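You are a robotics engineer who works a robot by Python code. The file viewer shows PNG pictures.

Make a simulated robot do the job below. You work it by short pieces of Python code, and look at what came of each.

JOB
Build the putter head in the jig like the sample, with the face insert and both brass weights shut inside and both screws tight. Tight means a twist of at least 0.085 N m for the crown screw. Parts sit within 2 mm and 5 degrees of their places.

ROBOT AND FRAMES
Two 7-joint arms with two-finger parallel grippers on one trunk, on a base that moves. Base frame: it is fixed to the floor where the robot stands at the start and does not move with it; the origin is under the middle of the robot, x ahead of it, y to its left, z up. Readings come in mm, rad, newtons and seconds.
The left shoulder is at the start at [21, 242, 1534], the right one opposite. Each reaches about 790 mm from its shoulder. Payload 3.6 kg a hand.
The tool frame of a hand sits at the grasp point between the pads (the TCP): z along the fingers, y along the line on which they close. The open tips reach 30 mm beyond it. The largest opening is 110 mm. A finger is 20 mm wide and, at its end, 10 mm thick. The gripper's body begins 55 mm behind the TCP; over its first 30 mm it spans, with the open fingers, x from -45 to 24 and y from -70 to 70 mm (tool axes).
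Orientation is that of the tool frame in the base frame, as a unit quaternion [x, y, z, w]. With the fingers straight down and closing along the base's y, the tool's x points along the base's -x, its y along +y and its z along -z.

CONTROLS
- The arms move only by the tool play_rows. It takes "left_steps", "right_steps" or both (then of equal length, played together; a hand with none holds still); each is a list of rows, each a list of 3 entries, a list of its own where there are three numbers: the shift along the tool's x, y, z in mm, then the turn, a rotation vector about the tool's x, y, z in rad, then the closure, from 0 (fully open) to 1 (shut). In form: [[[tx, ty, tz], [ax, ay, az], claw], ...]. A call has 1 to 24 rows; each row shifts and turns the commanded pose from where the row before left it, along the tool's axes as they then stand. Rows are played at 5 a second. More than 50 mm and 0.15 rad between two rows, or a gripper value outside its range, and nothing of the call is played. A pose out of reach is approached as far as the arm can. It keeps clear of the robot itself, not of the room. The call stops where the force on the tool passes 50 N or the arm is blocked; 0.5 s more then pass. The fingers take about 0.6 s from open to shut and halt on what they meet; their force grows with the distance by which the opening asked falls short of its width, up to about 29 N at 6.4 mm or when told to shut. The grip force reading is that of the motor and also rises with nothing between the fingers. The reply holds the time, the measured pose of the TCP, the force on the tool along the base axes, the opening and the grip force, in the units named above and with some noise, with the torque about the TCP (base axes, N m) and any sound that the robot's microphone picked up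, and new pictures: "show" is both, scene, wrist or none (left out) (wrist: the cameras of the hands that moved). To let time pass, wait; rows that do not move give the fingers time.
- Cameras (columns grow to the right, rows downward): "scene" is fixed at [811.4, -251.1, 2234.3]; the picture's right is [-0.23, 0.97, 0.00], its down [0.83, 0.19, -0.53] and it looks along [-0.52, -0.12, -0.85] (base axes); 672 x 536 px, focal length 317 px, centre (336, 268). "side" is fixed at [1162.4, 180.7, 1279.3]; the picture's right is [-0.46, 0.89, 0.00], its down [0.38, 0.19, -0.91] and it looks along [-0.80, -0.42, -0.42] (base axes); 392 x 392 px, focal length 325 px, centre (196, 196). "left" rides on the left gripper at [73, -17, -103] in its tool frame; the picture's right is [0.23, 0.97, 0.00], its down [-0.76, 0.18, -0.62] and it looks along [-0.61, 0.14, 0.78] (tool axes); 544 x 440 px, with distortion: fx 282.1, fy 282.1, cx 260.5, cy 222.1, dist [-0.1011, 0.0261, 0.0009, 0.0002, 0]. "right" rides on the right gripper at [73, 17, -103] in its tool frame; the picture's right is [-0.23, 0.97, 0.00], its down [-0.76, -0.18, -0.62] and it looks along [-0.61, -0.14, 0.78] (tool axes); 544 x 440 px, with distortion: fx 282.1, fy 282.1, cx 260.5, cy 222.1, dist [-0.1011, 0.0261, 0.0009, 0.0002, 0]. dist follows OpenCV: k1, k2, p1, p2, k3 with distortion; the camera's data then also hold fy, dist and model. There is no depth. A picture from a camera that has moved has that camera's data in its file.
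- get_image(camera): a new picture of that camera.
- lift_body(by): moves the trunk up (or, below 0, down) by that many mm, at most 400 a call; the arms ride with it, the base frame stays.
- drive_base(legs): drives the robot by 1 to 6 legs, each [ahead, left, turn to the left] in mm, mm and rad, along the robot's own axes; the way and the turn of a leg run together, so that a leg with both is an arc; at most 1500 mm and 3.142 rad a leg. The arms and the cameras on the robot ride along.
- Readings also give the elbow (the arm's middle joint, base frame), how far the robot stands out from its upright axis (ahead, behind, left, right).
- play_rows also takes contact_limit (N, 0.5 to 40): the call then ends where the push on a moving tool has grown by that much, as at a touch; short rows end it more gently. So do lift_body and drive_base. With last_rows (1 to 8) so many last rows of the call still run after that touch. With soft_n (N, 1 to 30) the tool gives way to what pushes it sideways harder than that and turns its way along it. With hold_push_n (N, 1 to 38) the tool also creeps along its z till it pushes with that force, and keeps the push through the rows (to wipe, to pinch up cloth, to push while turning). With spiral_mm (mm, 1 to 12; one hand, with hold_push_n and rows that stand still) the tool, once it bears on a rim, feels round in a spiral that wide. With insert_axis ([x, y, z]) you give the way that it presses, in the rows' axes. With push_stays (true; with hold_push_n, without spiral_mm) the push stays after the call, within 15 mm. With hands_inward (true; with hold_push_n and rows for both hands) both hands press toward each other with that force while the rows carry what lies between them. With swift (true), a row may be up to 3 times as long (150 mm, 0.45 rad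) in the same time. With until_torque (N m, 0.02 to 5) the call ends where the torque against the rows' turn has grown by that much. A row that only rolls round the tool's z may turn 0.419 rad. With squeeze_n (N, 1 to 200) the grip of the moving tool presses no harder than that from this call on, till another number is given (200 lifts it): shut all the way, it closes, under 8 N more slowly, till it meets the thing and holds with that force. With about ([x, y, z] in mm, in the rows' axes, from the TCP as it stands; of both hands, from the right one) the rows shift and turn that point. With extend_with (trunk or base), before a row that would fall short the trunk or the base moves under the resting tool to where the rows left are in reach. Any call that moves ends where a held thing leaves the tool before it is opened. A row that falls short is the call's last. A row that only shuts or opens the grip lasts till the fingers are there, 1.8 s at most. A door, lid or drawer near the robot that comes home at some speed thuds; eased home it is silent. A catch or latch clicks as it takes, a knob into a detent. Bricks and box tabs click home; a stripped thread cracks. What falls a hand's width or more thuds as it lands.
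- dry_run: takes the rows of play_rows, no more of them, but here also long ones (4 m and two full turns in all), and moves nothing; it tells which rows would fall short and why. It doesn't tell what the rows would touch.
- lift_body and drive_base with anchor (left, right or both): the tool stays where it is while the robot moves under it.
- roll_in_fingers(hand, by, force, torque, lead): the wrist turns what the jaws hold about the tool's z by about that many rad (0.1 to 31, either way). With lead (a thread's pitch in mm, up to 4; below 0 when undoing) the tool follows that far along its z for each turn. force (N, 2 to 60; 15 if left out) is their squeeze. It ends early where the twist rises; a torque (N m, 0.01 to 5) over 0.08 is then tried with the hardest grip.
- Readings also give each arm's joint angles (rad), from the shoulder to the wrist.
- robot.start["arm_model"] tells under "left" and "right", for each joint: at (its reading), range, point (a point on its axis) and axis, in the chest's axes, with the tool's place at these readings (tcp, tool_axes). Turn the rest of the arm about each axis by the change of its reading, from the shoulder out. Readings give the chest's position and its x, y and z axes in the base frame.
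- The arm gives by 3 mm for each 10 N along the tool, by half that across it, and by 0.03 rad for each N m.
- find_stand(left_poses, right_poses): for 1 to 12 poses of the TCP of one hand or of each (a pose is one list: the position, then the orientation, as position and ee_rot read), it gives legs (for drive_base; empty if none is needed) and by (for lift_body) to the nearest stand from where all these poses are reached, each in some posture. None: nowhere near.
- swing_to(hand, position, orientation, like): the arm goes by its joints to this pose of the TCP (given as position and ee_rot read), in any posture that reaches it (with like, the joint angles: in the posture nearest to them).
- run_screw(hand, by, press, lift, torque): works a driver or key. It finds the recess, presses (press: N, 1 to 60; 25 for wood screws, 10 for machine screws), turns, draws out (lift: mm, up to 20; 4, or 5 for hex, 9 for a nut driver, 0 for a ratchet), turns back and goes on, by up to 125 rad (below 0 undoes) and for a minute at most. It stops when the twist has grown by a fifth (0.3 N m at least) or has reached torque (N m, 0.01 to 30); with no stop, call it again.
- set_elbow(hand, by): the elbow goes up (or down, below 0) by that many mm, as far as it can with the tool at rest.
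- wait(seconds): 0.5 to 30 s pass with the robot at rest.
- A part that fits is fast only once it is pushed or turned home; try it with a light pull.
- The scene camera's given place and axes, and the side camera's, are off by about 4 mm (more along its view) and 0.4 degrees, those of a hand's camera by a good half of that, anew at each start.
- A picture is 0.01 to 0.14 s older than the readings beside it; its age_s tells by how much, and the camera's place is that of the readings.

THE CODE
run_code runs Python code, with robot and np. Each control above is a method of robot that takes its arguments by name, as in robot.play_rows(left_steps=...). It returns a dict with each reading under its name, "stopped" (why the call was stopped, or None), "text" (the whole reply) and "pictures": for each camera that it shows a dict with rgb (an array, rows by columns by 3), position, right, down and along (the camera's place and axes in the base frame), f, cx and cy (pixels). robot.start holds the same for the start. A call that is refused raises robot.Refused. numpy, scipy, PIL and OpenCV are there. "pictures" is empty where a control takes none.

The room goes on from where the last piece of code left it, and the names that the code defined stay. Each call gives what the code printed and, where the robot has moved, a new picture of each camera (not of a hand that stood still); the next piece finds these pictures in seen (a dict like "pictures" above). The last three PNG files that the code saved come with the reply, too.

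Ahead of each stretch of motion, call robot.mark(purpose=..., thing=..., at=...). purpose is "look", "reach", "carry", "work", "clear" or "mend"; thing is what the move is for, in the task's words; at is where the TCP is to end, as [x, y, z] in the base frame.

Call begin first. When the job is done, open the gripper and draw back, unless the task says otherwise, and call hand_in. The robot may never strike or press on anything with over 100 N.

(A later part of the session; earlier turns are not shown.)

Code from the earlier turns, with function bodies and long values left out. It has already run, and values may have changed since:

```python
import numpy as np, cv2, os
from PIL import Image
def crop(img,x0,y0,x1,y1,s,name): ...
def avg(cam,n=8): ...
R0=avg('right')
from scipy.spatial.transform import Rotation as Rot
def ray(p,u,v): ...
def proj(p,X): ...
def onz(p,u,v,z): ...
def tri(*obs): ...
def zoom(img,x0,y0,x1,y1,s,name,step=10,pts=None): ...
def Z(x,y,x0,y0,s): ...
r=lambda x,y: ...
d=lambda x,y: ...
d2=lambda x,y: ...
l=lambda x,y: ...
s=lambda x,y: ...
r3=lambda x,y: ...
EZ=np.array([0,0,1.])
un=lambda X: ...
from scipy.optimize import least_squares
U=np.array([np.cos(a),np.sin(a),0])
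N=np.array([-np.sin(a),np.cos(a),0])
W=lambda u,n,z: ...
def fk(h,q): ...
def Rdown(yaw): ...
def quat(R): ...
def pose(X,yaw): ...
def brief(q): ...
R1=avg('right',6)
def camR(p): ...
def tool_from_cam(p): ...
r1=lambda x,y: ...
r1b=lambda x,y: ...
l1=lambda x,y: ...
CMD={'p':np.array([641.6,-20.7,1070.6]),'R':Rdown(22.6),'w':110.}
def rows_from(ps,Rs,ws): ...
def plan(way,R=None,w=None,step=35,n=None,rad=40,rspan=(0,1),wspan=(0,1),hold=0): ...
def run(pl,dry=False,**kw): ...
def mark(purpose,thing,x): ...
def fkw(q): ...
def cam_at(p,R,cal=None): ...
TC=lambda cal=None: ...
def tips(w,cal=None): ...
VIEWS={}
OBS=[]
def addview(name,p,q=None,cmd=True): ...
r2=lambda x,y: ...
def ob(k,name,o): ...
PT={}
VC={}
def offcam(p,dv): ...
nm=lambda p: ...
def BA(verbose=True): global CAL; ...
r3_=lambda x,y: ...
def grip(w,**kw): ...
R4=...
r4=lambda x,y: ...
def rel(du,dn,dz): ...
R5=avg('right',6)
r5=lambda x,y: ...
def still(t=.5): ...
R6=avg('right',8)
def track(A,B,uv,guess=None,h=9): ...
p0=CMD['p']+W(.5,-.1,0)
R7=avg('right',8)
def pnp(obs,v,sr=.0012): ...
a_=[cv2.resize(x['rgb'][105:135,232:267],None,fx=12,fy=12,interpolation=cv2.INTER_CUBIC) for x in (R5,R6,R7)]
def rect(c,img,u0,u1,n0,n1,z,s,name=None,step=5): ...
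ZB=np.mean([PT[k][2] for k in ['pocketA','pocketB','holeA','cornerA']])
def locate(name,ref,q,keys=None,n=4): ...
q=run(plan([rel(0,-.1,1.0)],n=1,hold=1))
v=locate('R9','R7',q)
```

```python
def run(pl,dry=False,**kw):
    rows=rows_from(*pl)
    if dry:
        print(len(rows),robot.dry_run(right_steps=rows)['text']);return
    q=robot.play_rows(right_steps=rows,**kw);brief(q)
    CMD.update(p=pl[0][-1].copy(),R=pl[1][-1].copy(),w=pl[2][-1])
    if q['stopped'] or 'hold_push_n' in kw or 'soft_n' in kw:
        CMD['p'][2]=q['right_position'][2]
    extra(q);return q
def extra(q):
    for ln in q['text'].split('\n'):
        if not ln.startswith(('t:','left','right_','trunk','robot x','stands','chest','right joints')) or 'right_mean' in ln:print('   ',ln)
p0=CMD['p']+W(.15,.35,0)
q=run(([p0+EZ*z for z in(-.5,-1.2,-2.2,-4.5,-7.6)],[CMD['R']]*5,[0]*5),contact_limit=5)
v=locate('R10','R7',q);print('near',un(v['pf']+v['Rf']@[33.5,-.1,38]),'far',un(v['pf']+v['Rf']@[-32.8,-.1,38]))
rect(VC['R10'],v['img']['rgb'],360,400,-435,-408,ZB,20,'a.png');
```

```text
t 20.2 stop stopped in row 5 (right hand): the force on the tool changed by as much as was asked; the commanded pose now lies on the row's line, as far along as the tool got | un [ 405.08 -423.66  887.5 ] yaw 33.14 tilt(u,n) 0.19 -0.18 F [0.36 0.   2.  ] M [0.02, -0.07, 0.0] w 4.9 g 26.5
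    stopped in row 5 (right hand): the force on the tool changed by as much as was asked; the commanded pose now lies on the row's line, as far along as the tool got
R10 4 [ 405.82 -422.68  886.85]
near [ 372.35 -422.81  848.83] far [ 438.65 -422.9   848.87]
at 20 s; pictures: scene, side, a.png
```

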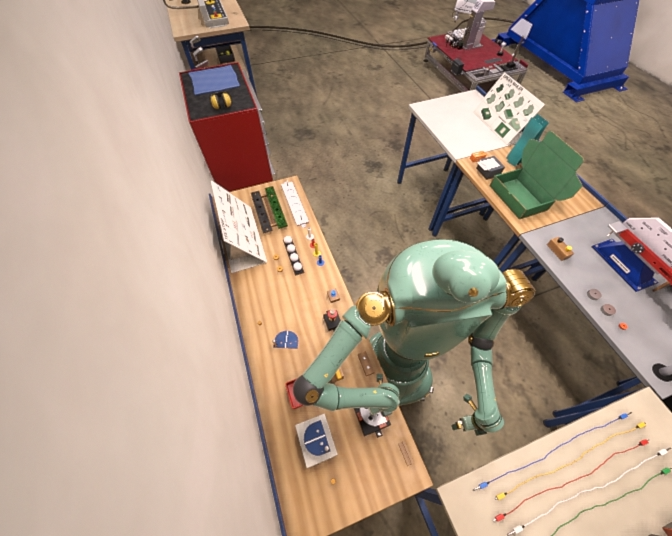

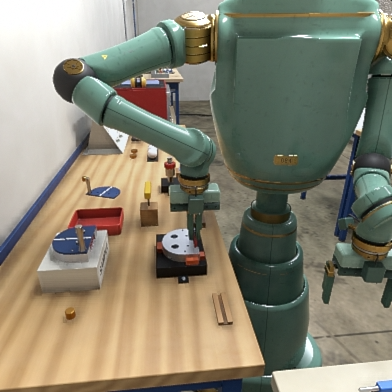

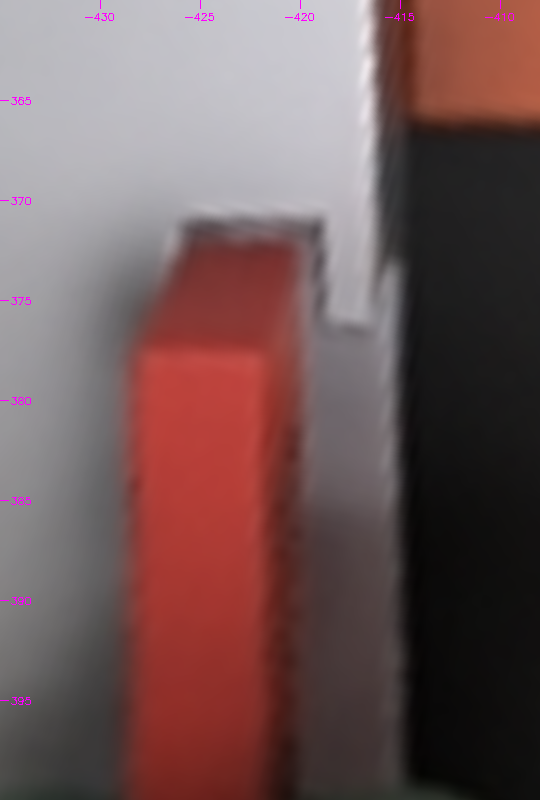

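```python
p0=CMD['p'].copy()
q=run(([p0+W(-x,.15,-.15*x) for x in(.4,.8,1.2,1.2)],[CMD['R']]*4,[0]*4))
v=locate('R11','R7',q);print('near',un(v['pf']+v['Rf']@[33.5,-.1,38]),'far',un(v['pf']+v['Rf']@[-32.8,-.1,38]))
rect(VC['R11'],v['img']['rgb'],360,400,-435,-408,ZB,20,'a.png');
```

```text
t 21.2 stop None | un [ 404.5  -422.91  887.1 ] yaw 33.14 tilt(u,n) 0.19 -0.18 F [ 0.17 -0.11  2.8 ] M [0.02, 0.01, -0.03] w 4.9 g 26.2
R11 4 [ 404.12 -423.03  886.66]
near [ 370.72 -423.19  848.57] far [ 437.02 -423.26  848.75]
at 21 s; pictures: scene, side, a.png
```

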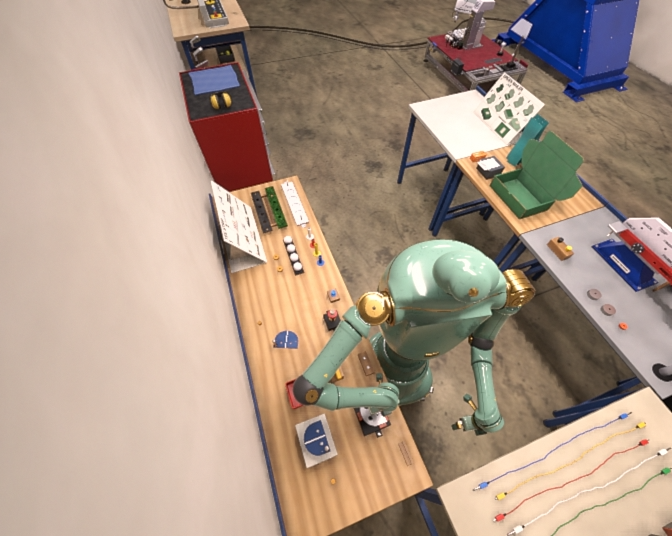

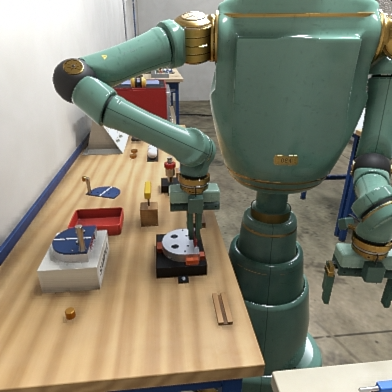

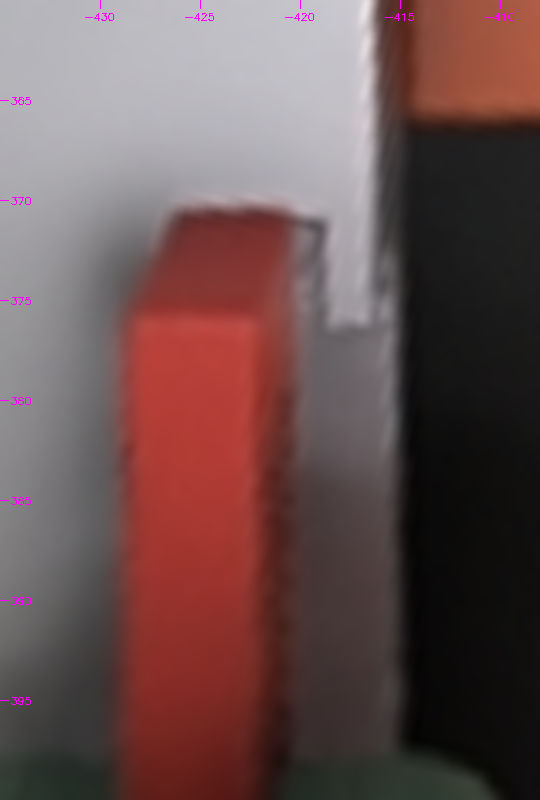

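```python
p0=CMD['p'].copy()
q=run(([p0+W(*x) for x in[(.05,.4,0),(.3,.6,0),(.65,.6,0),(.65,.6,0)]],[CMD['R']]*4,[0]*4))
v=locate('R12','R7',q);print('near',un(v['pf']+v['Rf']@[33.5,-.1,38]),'far',un(v['pf']+v['Rf']@[-32.8,-.1,38]))
rect(VC['R12'],v['img']['rgb'],360,400,-435,-408,ZB,20,'a.png');
```

```text
t 22.1 stop None | un [ 405.05 -423.16  888.3 ] yaw 33.14 tilt(u,n) 0.08 -0.14 F [-0.19 -1.19  1.4 ] M [-0.1, 0.04, 0.04] w 4.9 g 26.2
R12 4 [ 404.01 -422.6   886.96]
near [ 370.44 -422.68  849.02] far [ 436.74 -422.89  848.91]
at 22 s; pictures: scene, side, a.png
```

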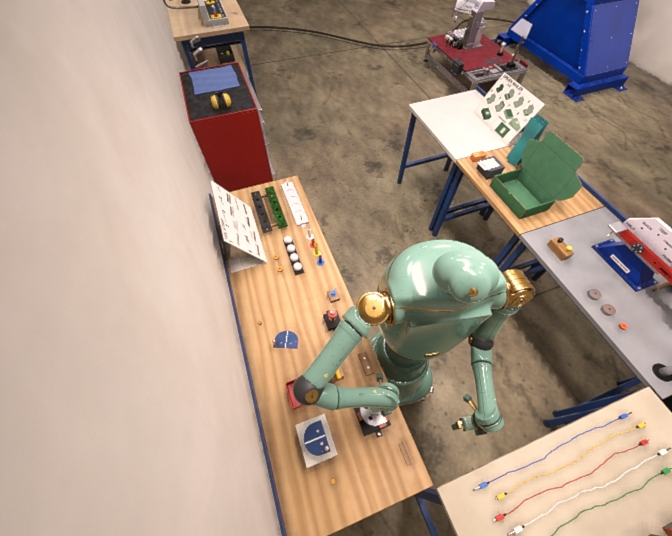

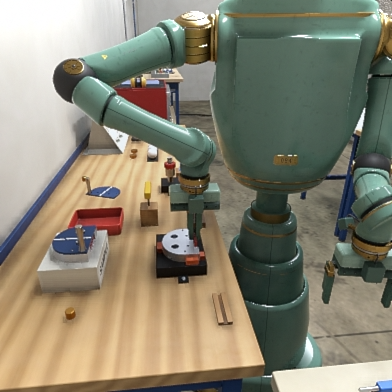

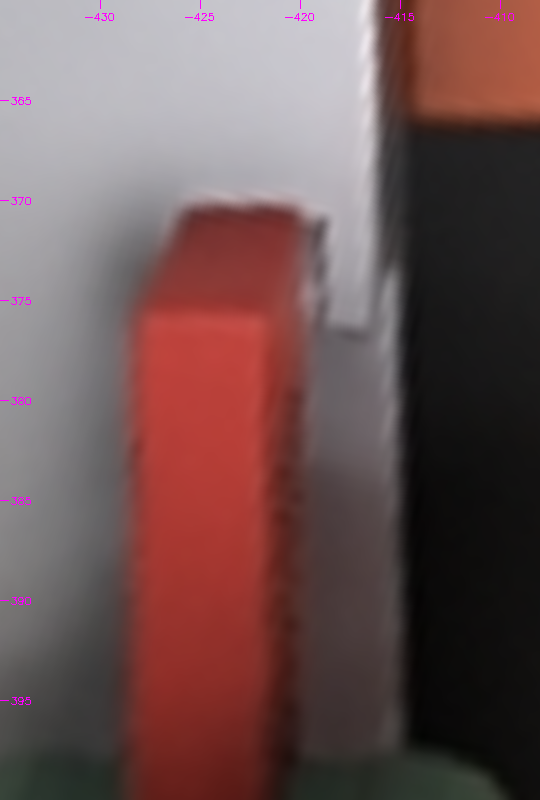

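```python
mark('work','face insert',(405,-422.5,879.5))
q=run(([CMD['p']]*3,[CMD['R']]*3,[0]*3),hold_push_n=5,spiral_mm=2)
v=locate('R13','R7',q);print('near',un(v['pf']+v['Rf']@[33.5,-.1,38]),'far',un(v['pf']+v['Rf']@[-32.8,-.1,38]))
zoom(v['img']['rgb'],200,75,320,240,6,'a.png')
```

```text
t 26.2 stop stopped in row 3 (right hand): it sank and bears again, or is held from two sides; the commanded pose is now the measured one | un [ 405.94 -423.27  881.5 ] yaw 33.35 tilt(u,n) 0.47 -0.02 F [-0.3  -0.28  1.2 ] M [-0.03, 0.04, 0.0] w 4.9 g 26.0
    right_mean force: [0.08, 0.04, 3.69]
    the right tool went since the first touch: [0.8, -0.2, -6.0]
    stopped in row 3 (right hand): it sank and bears again, or is held from two sides; the commanded pose is now the measured one
R13 4 [ 405.4  -422.48  880.68]
near [ 372.22 -422.54  842.4 ] far [ 438.52 -422.55  842.96]
at 26 s; pictures: scene, right, side, a.png
```

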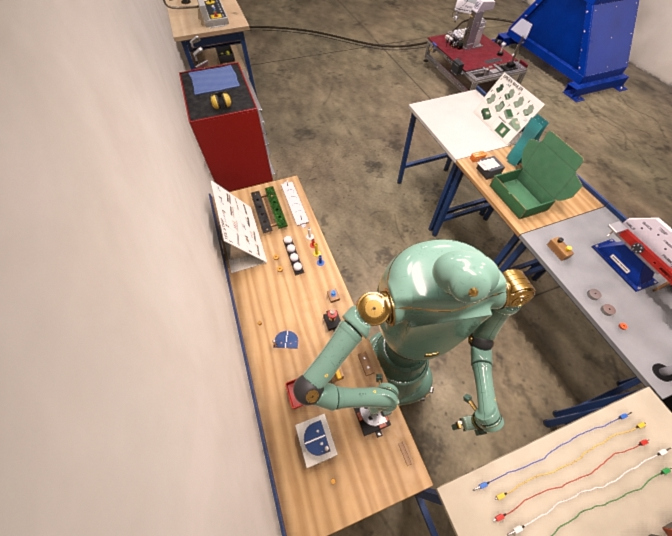

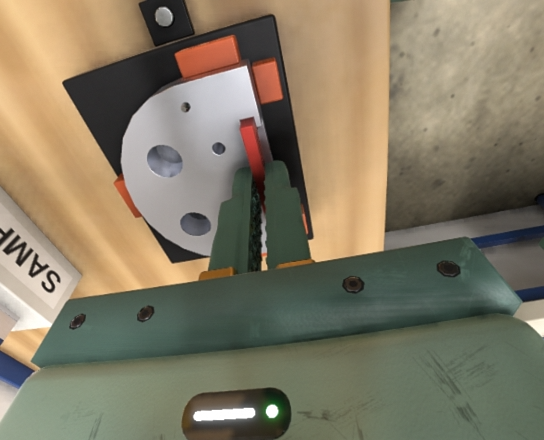

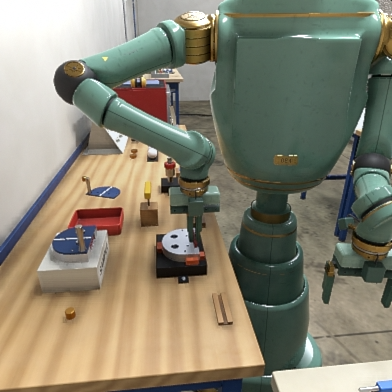

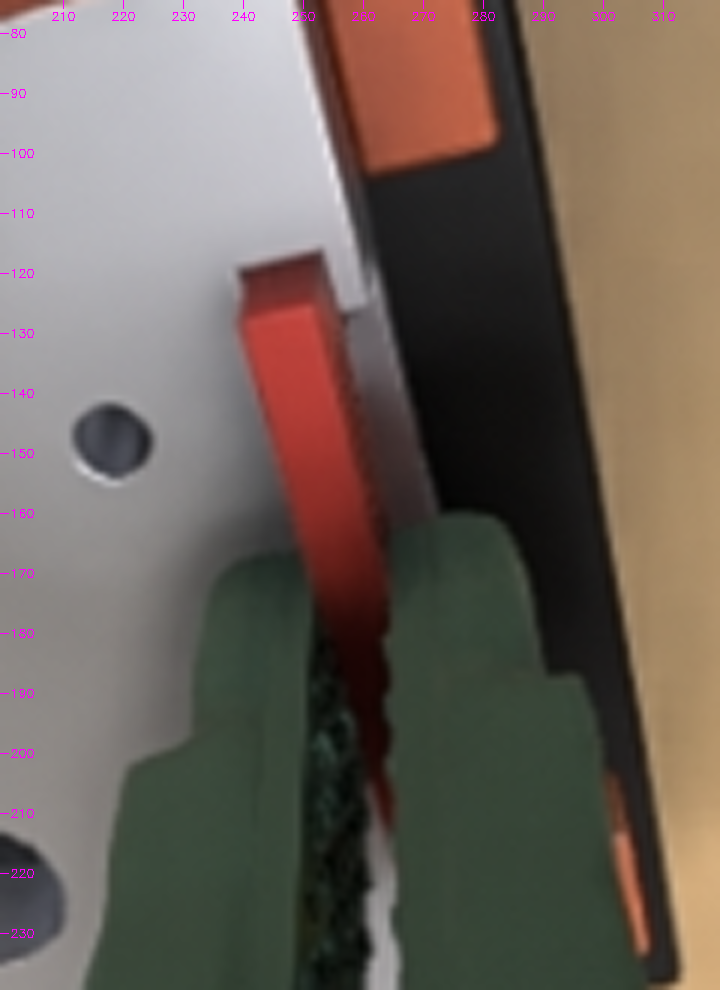

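```python
CMD['p']=v['pf'].copy();CMD['R']=v['R'].copy()
mark('clear','face insert',rel(0,0,14))
p0=CMD['p'].copy()
q=run(([p0+EZ*.6,p0+EZ*.6,p0+EZ*.6],[CMD['R']]*3,[0,14,14]))
v=locate('R14','R7',q)
zoom(v['img']['rgb'],200,75,320,260,6,'a.png')
rect(VC['R14'],v['img']['rgb'],360,445,-435,-408,ZB,12,'b.png');
```

```text
t 27.1 stop None | un [ 406.39 -424.4   882.1 ] yaw 33.35 tilt(u,n) 0.50 0.09 F [-0.44  0.05  0.2 ] M [-0.01, 0.01, 0.01] w 13.9 g 0.1
    right_mean force: [-0.06, -0.3, 0.1]
R14 4 [ 406.04 -422.87  881.44]
at 27 s; pictures: scene, right, side, a.png, b.png
```

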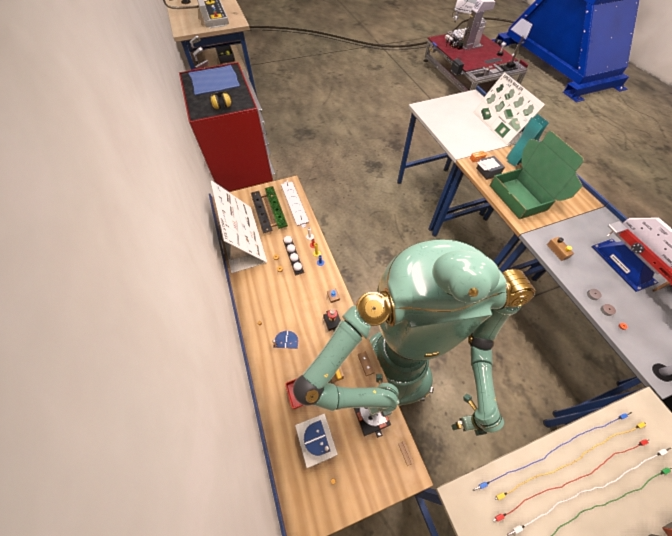

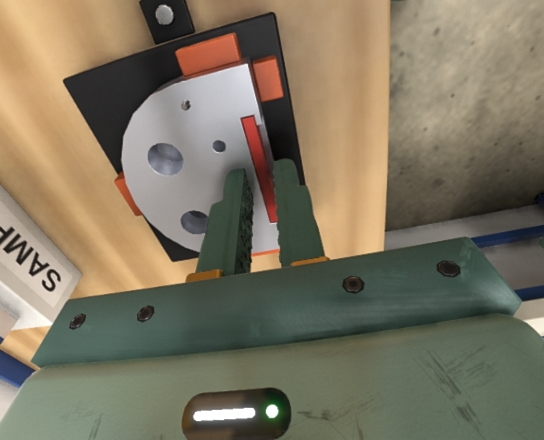

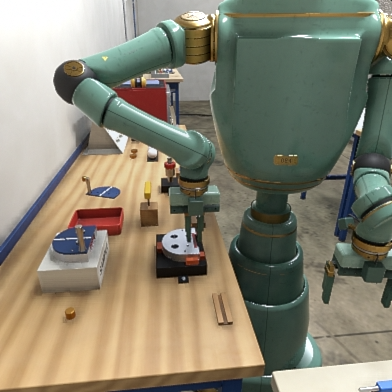

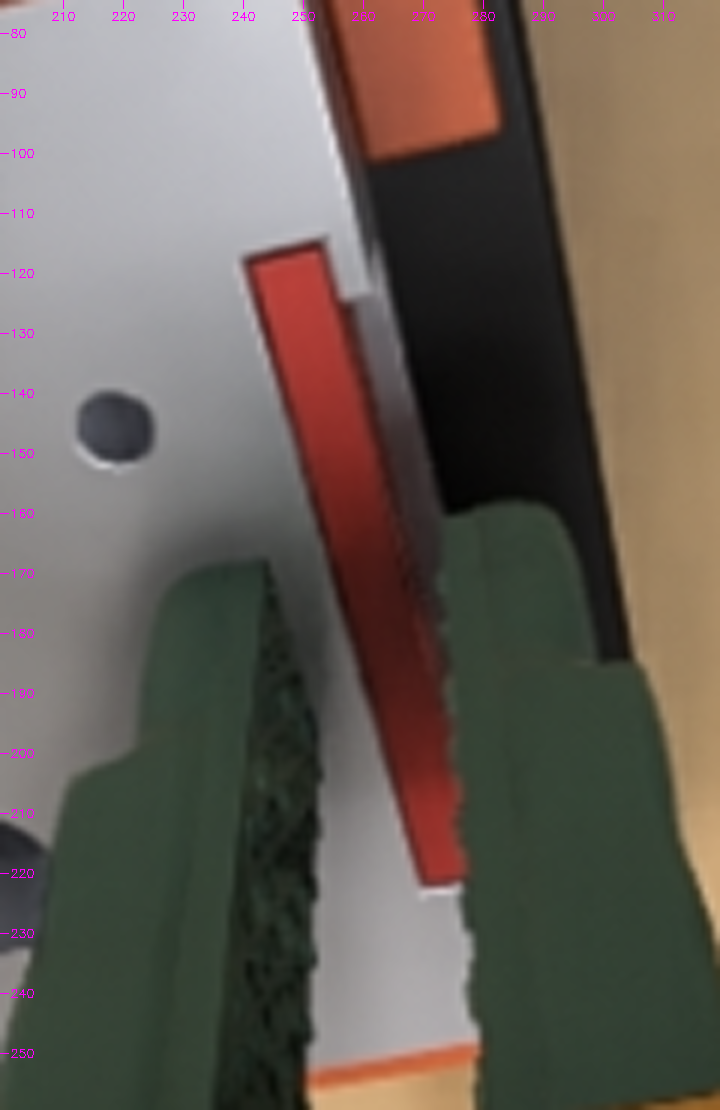

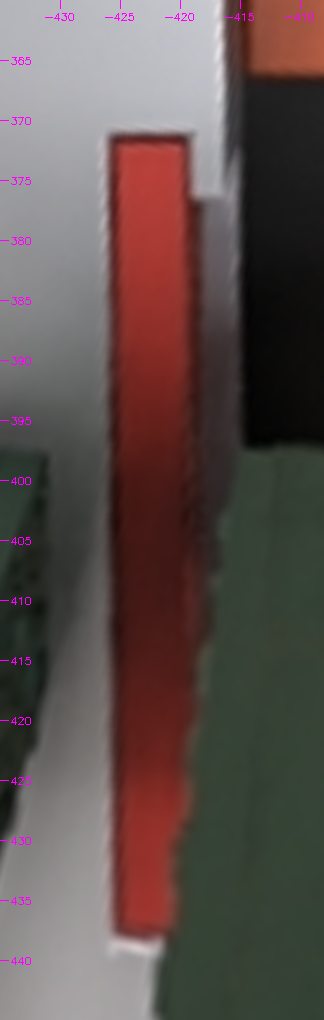

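```python
print('ped corner',un(tri((VC['R1'],*Z(408,776,0,40,6)),(VC['D'],*Z(468,715,30,165,7)))[0]),un(PT['w1']))
tgt=(573.2,-681,875)
pl=plan([(406,-423,912),(545,-545,915),tgt],R=-5,w=34,rspan=(.08,.8),wspan=(.1,.7),rad=70)
run(pl,dry=True)
mark('reach','brass weight',tgt)
q=run(pl)
R15=avg('right',6);addview('R15',R15,q)
c=cam_at(VIEWS['R15']['p'],VIEWS['R15']['R'])
zoom(R15['rgb'],200,100,320,220,8,'a.png',pts=proj(c,PT['w1']))
```

```text
ped corner [ 499.41 -636.95  857.19] [ 572.7  -680.72  812.82]
13 every row is in reach
t 30.2 stop None | un [ 573.17 -683.02  873.9 ] yaw -4.81 tilt(u,n) 0.16 0.03 F [-0.67  0.08  0.6 ] M [0.01, -0.03, 0.03] w 32.2 g 0.0
at 30 s; pictures: scene, right, side, a.png
```

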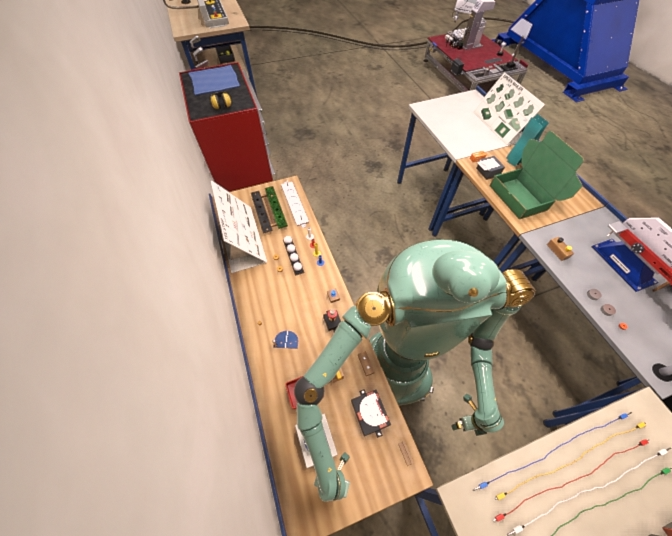

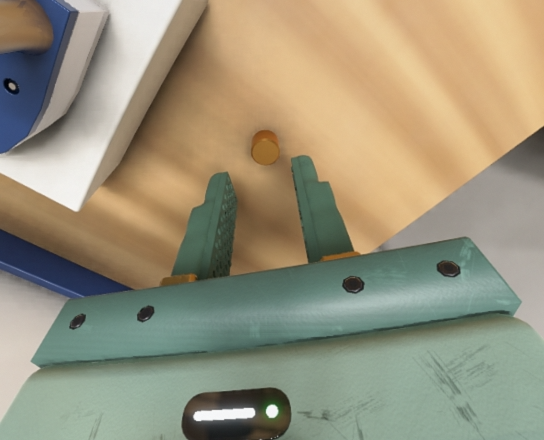

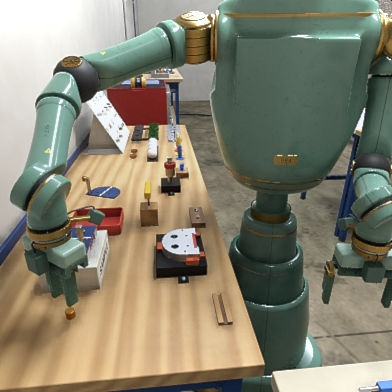

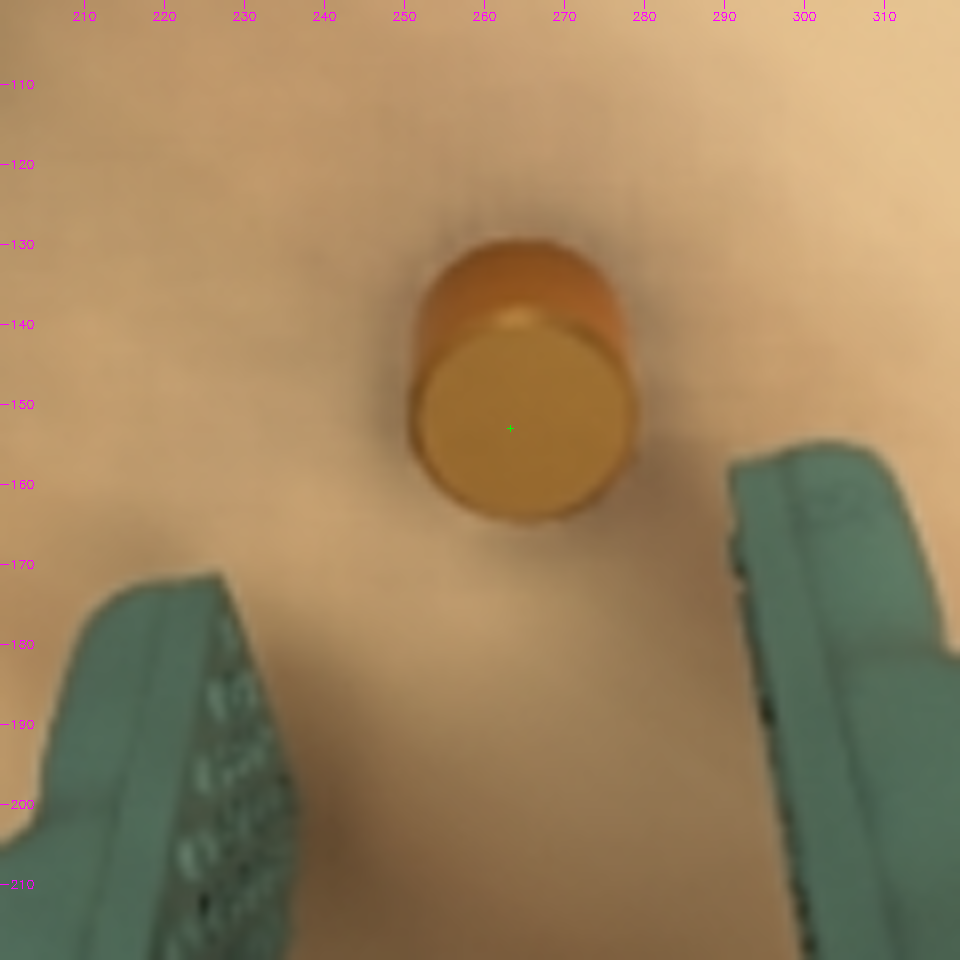

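```python
addview('R15',R15,q,False);ob('w1','R15',Z(524,421,200,100,8))
OLD={k:VIEWS.pop(k) for k in list(VIEWS) if not any(o[1]==k for o in OBS)}
BA(['w1','R15','w2','pocketA','pocketB'])
def circ(c,r,n=24):return np.array([c+r*np.array([np.cos(t),np.sin(t),0]) for t in np.arange(n)*2*np.pi/n])
c=VC['R15'];X=PT['w1']
zoom(R15['rgb'],240,120,290,175,16,'a.png',pts=proj(c,np.r_[circ(X-EZ*.7,9),circ(X-EZ*14,9)]))
print(un(VIEWS['R15']['pf']),un(CMD['p']),un(fkw(q)[0]))
zoom(R15['rgb'],0,0,130,170,6,'b.png')
```

```text
cal [ 2.45 -0.31 -0.61] [0.06 0.01 0.05] sd [0.38 0.3  0.66] [0.1  0.1  0.08] pad [ 9.8   0.86 30.  ] rms 0.53 max 2.4
pocketA [ 382.59 -470.12  849.46] [0.52 0.3  1.02]
pocketB [ 426.82 -470.04  849.14] [0.49 0.26 0.88]
w1 [ 572.88 -680.22  812.93] [0.71 0.48 1.3 ]
w2 [-135.94 -798.2   811.02] [2.53 2.83 3.41]
R15 [-0.06 -0.15  0.03] [-0.01 -0.    0.  ]
[ 572.89 -682.94  873.73] [ 573.2 -681.   875. ] [ 572.56 -683.48  875.27]
at 30 s; pictures: a.png, b.png
```

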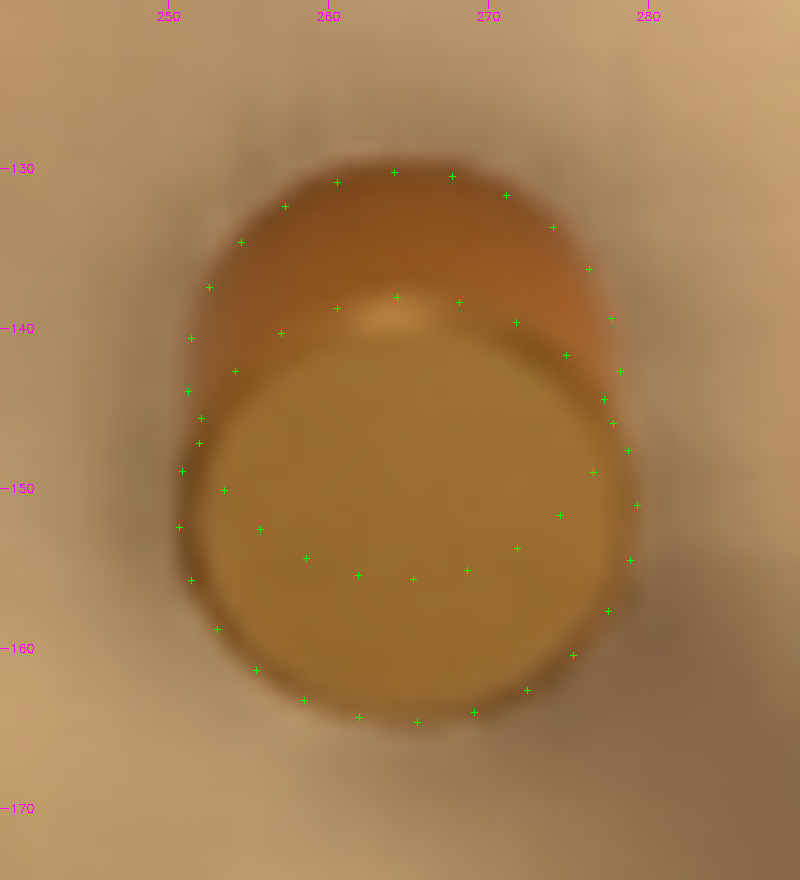

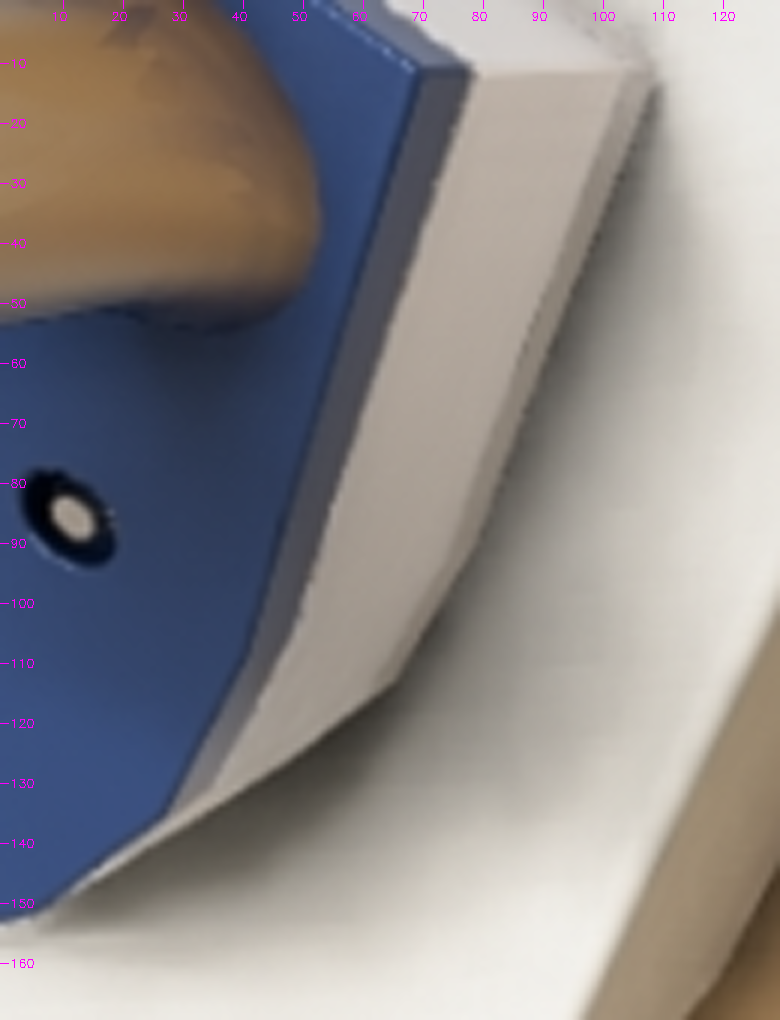

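```python
CMD['p']=VIEWS['R15']['pf']+EZ*.4
tgt=(572.9,-680.2,836.5)
mark('reach','brass weight',tgt)
q=run(plan([tgt],w=27,n=4))
q=grip(0,squeeze_n=22)
R16=avg('right',4);addview('R16',R16,q)
if 14<q['right_width']<19:
    tgt=(426.8,-470.0,895)
    mark('carry','brass weight',tgt)
    q=run(plan([(572.9,-680.2,890),(535,-560,912),(426.8,-470,912),tgt],rad=50,step=32))
    R17=avg('right',6);addview('R17',R17,q)
    c=cam_at(VIEWS['R17']['p'],VIEWS['R17']['R'])
    zoom(R17['rgb'],170,50,390,240,5,'a.png',pts=proj(c,[PT[k] for k in['pocketA','pocketB','holeA','holeB','pinA','pinB','cornerA','cornerB']]))
```

```text
t 31.6 stop None | un [ 571.62 -679.01  836.2 ] yaw -5.16 tilt(u,n) -0.03 0.16 F [ 0.64 -0.3  -0.1 ] M [-0.01, 0.0, -0.03] w 28.1 g 0.1
t 32.5 stop None | un [ 572.79 -679.42  837.8 ] yaw -5.16 tilt(u,n) -0.07 -0.09 F [0.19 0.47 1.  ] M [0.01, 0.01, 0.01] w 16.5 g 19.9
    right_mean force: [0.5, 0.13, 0.73]
t 35.5 stop None | un [ 426.19 -468.12  894.9 ] yaw -5.16 tilt(u,n) -0.16 -0.03 F [ 0.11 -0.19 -0.3 ] M [-0.03, 0.0, -0.01] w 16.5 g 20.2
at 36 s; pictures: scene, right, side, a.png
```

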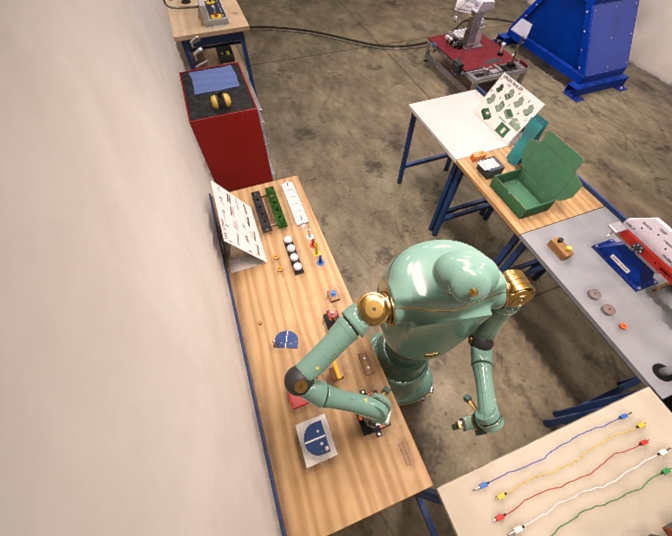

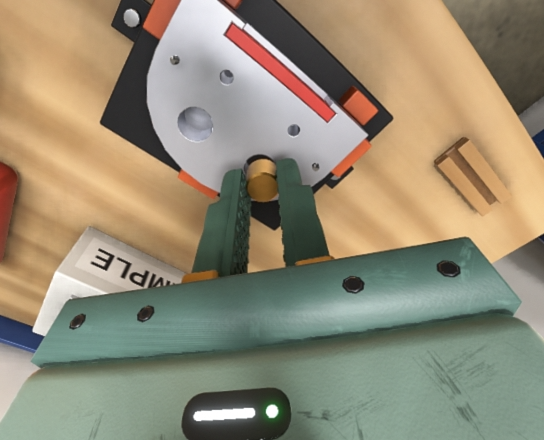

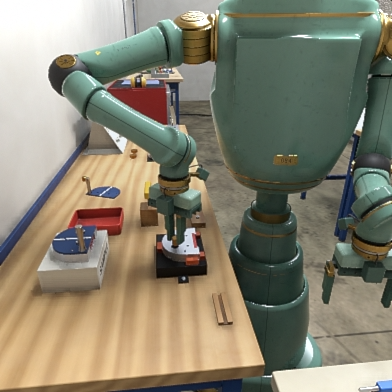

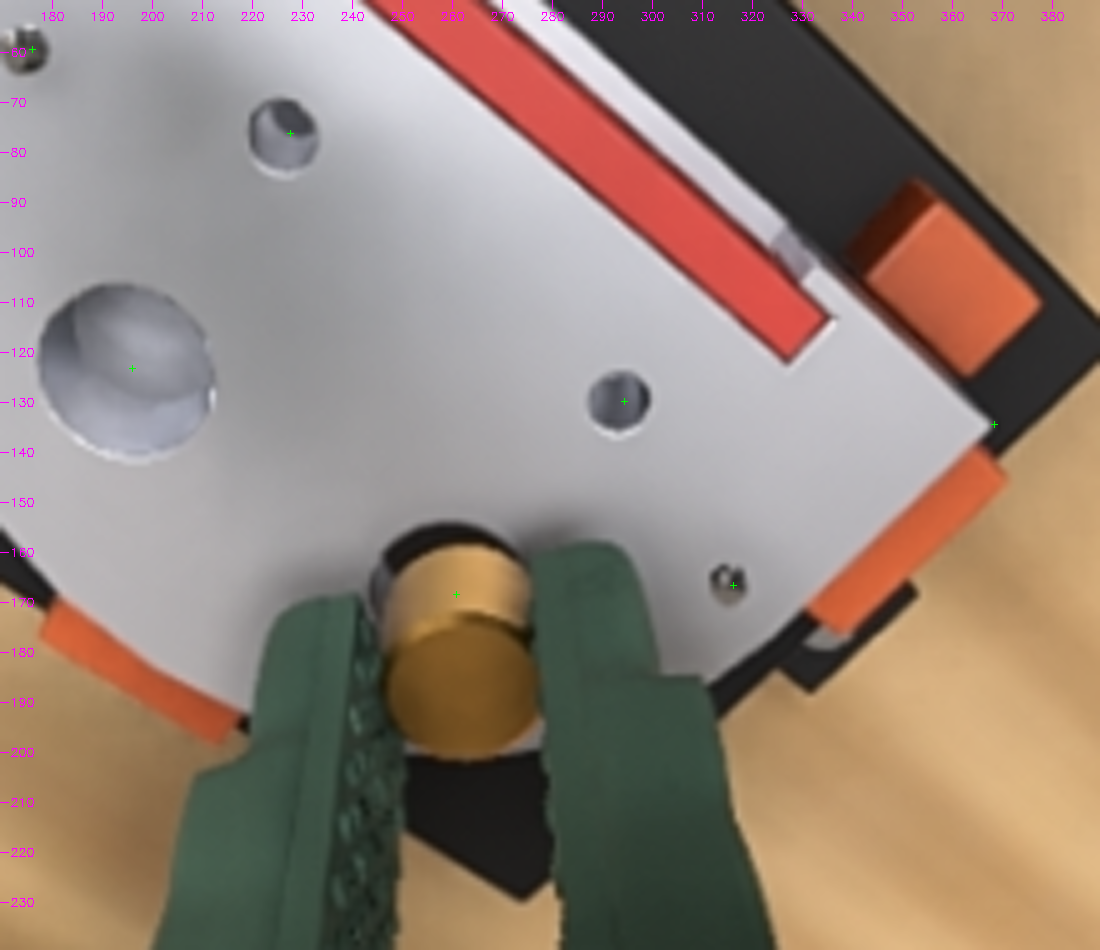

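```python
from scipy.ndimage import map_coordinates,gaussian_filter1d
def fitcirc(c,im,X,r,band=1.2,angs=None,fixr=False,it=3):
    img=im['rgbf'] if 'rgbf' in im else im['rgb'].astype(float);X=np.array(X,float)
    angs=np.arange(48)*np.pi/24 if angs is None else np.radians(angs);D=np.c_[np.cos(angs),np.sin(angs),0*angs]
    for k in range(it):
        rr=r+np.arange(-band,band+1e-6,.05);E=[]
        for d_ in D:
            m=proj(c,X+rr[:,None]*d_);pr=np.array([map_coordinates(img[...,j],[m[:,1],m[:,0]],order=1) for j in range(3)])
            g=np.linalg.norm(gaussian_filter1d(pr,5,axis=1,order=1,mode='nearest'),axis=0);E.append(X+rr[np.argmax(g)]*d_)
        E=np.array(E)
        so=least_squares(lambda x:np.linalg.norm(E[:,:2]-x[:2],axis=1)-(r if fixr else x[2]),[X[0],X[1],r],loss='cauchy',f_scale=.12)
        X[:2]=so.x[:2];r=r if fixr else so.x[2];band=max(.8,band*.7)
    return X,r,float(np.median(np.abs(so.fun)))
RAD=dict(pocketA=9.6,pocketB=9.6,holeA=3.5,holeB=3.5)
for k in ['pocketA','holeA','holeB']:
    X,r_,e=fitcirc(c,R17,PT[k],RAD[k],1.6);print(k,un(X),r_,e);ob(k,'R17',proj(c,X)[0])
ob('cornerB','R17',Z(991,424,170,50,5));ob('jigfar','R17',Z(523,902,170,50,5));ob('jigbolt','R17',(131,17.3))
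BA(['R17','pocketA','pocketB','holeA','holeB','cornerA','cornerB'])
v=VIEWS['R17'];zt=VIEWS['R16']['p'][2]-PT['w1'][2];print(un(v['pf']),zt)
Xt,r_,e=fitcirc(TC(),R17,[0,0,zt+.7],9,2,angs=np.r_[np.arange(125,240,5)]);print('top',Xt,r_,e)
Xb,r_,e=fitcirc(TC(),R17,[0,0,zt+14.5],9,1.6,angs=np.r_[np.arange(-50,55,5)],fixr=True);print('bot',Xb,r_,e)
print(un(v['pf']+v['Rf']@Xb),'pocket',un(PT['pocketA']+PT['holeB']-PT['holeA']))
zoom(R17['rgb'],230,145,295,210,14,'a.png',pts=np.r_[proj(TC(),np.r_[circ(Xt,9),circ(Xb,9)]),proj(VC['R17'],circ(PT['pocketB'],9.6))])
```

```text
pocketA [ 382.29 -470.84  849.46] 9.532510524344591 0.11998841855345344
holeA [ 381.99 -440.9   849.43] 3.3681254088967725 0.09846163378446526
holeB [ 426.06 -440.63  849.07] 3.3206033847114176 0.041142226978740704
cal [ 2.55 -0.2  -0.73] [0.09 0.01 0.07] sd [0.37 0.29 0.65] [0.1  0.1  0.07] pad [ 9.81  0.91 30.02] rms 0.53 max 2.4
cornerA [ 348.55 -416.55  848.96] [0.35 0.25 0.99]
cornerB [ 460.24 -416.06  848.69] [0.45 0.3  0.94]
holeA [ 382.3  -440.3   849.86] [0.39 0.24 0.89]
holeB [ 426.27 -440.25  849.28] [0.43 0.28 0.92]
pocketA [ 382.46 -470.22  849.62] [0.43 0.28 0.91]
pocketB [ 426.64 -470.08  849.36] [0.47 0.25 0.85]
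R17 [0.25 0.34 0.03] [-0.02  0.01 -0.04]
[ 427.2  -468.06  894.94] 23.92678403356092
top [-2.49 -0.79 24.63] 7.965483031718319 0.14210321967153483
bot [-0.28 -0.16 38.43] 9 0.05124637407250532
[ 427.23 -468.45  856.52] pocket [ 426.43 -470.18  849.04]
at 36 s; pictures: a.png
```

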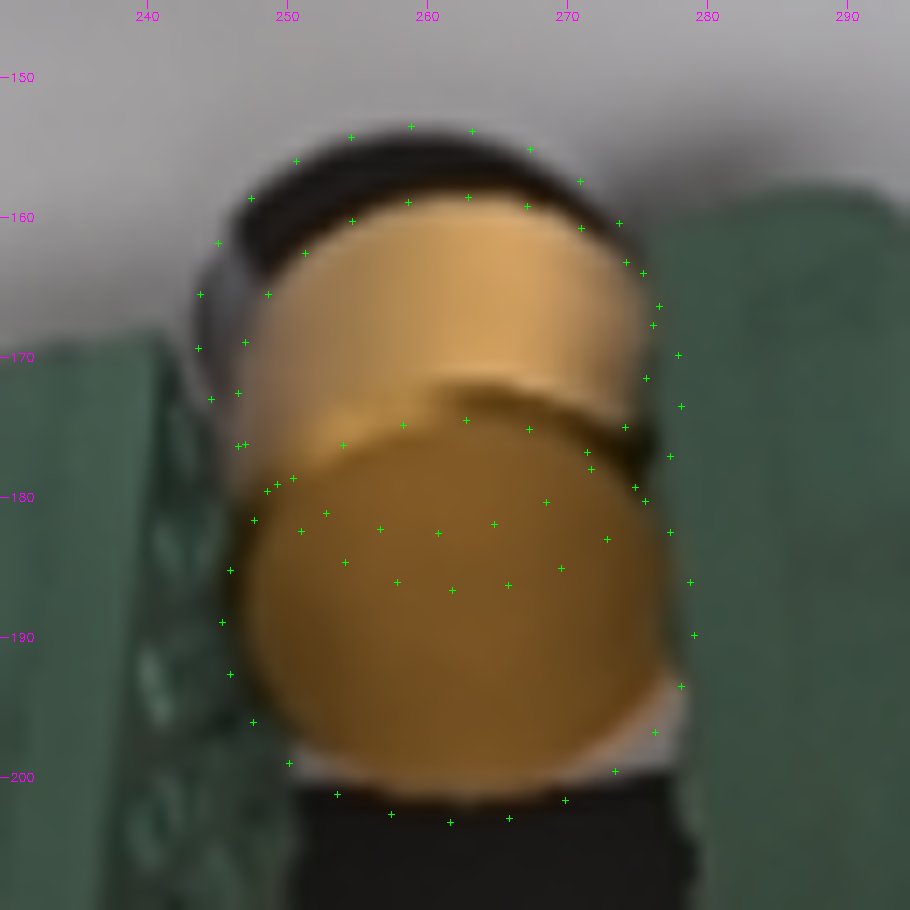

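```python
RAD=dict(pocketA=9.55,pocketB=9.55,holeA=3.35,holeB=3.35)
def loc2(name,q,keys,n=4,add=False):
    im=avg('right',n);addview(name,im,q,False);v=VIEWS[name];c=cam_at(v['p'],v['R'])
    for it in range(2):
        o=[]
        for k in keys:
            X,r_,e=fitcirc(c,im,PT[k],RAD[k],1.8 if it==0 else 1.0)
            if abs(r_-RAD[k])<.4 and e<.2:o.append((k,proj(c,X)[0]))
        v['pf'],v['Rf']=pnp(o,v);c=cam_at(v['pf'],v['Rf'])
    VC[name]=c;print(name,len(o),un(v['pf']))
    if add:
        for k,uv in o:ob(k,name,uv)
    else:OLD[name]=VIEWS.pop(name)
    return v
WB=np.array([-.8,-.15,39.]);goal=W(426.5,-470.15,849.3)
mark('carry','brass weight',(426,-469.5,881))
q=run(plan([rel(-1.15,-1.45,-5.2)],n=2))
v=loc2('R18',q,['pocketA','holeA','holeB']);e=un(goal-(v['pf']+v['Rf']@WB));print('err',e)
p0=CMD['p']+W(e[0],e[1],0);dz=881.3-v['pf'][2]
q=run(([p0+EZ*z for z in(-.6,-2,-4.5,dz)],[CMD['R']]*4,[0]*4),contact_limit=4)
v=loc2('R19',q,['pocketA','holeA','holeB']);e=un(goal-(v['pf']+v['Rf']@WB));print('err',e)
zoom(v['img']['rgb'],230,145,295,210,12,'a.png')
```

```text
t 36.2 stop None | un [ 426.71 -470.62  891.2 ] yaw -5.16 tilt(u,n) -0.16 -0.03 F [ 0.33 -0.22 -0.1 ] M [-0.01, 0.02, -0.01] w 16.5 g 20.0
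R18 3 [ 426.17 -470.24  890.23]
err [-0.15  0.86 -1.93]
t 37.4 stop None | un [ 426.29 -470.7   881.4 ] yaw -5.16 tilt(u,n) -0.16 -0.03 F [ 0.31 -0.8  -0.8 ] M [0.01, -0.01, 0.03] w 16.5 g 20.1
R19 3 [ 426.59 -470.13  881.12]
err [-0.54  0.69  7.18]
at 37 s; pictures: scene, right, side, a.png
```

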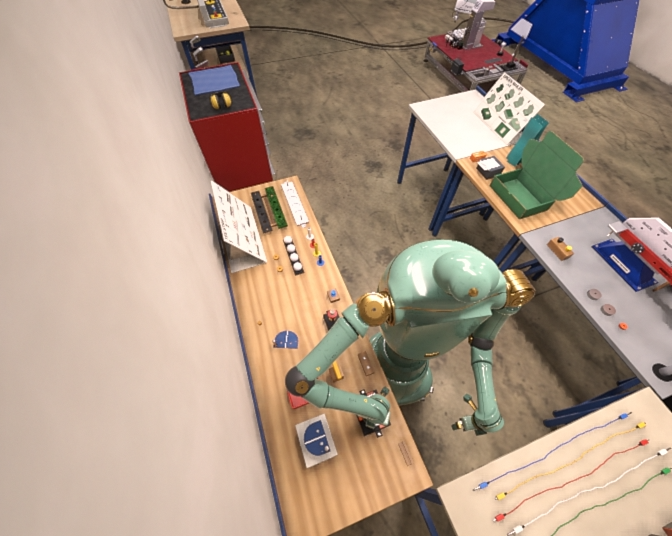

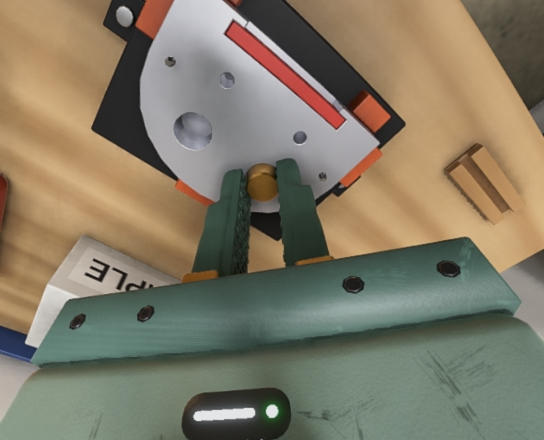

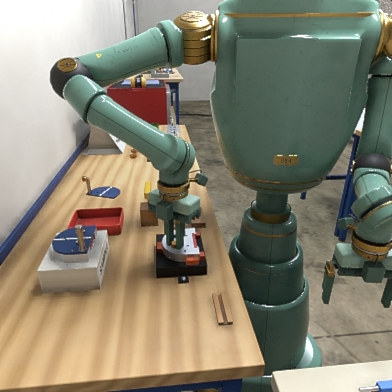

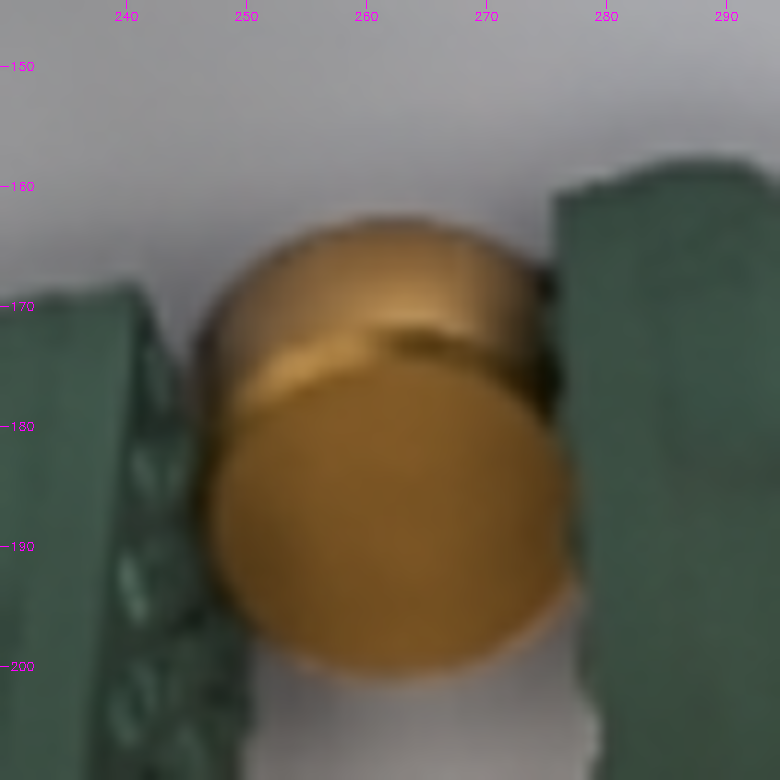

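```python
mark('clear','brass weight',rel(0,0,0))
q=grip(27)
v=loc2('R20',q,['pocketA','holeA','holeB'])
zoom(v['img']['rgb'],225,140,305,215,10,'a.png',pts=proj(VC['R20'],circ(goal,9.55,12)))
for uv in [(236,300),(246,350),(266,440),(229,270),(266,262),(232,272)]:print(uv,un(onz(VC['S'],*uv,798)))
print('sign top',un(tri((VC['S'],*Z(147,425,200,170,6)),(VC['D'],*Z(105,215,70,70,8)))[0]))
print('valve top',un(tri((VC['S'],*Z(795,853,200,170,6)),(VC['D'],*Z(797,707,70,70,8)))[0]))
tgt=(-136,-798,875)
pl=plan([(426,-470,915),(310,-595,932),(-100,-778,925),tgt],R=-80,w=34,rspan=(.05,.9),wspan=(.2,.5),rad=70,step=48)
run(pl,dry=True);print(max(np.linalg.norm(x[0]) for x in rows_from(*pl)))
```

```text
t 38.0 stop None | un [ 426.17 -469.43  881.8 ] yaw -5.16 tilt(u,n) -0.07 -0.09 F [0.41 0.45 1.  ] M [0.02, -0.02, 0.03] w 26.6 g 0.0
    right_mean force: [0.11, 0.26, 0.03]
R20 3 [ 425.95 -469.78  880.7 ]
(236, 300) [-299.46 -882.52  798.  ]
(246, 350) [ -30.35 -886.34  798.  ]
(266, 440) [ 356.63 -884.34  798.  ]
(229, 270) [-488.2  -884.84  798.  ]
(266, 262) [-470.86 -688.82  798.  ]
(232, 272) [-470.35 -872.11  798.  ]
sign top [-463.12 -834.36 1066.04]
valve top [ -24.45 -468.84  915.87]
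20 every row is in reach
43.84616786014869
at 38 s; pictures: scene, right, side, a.png
```

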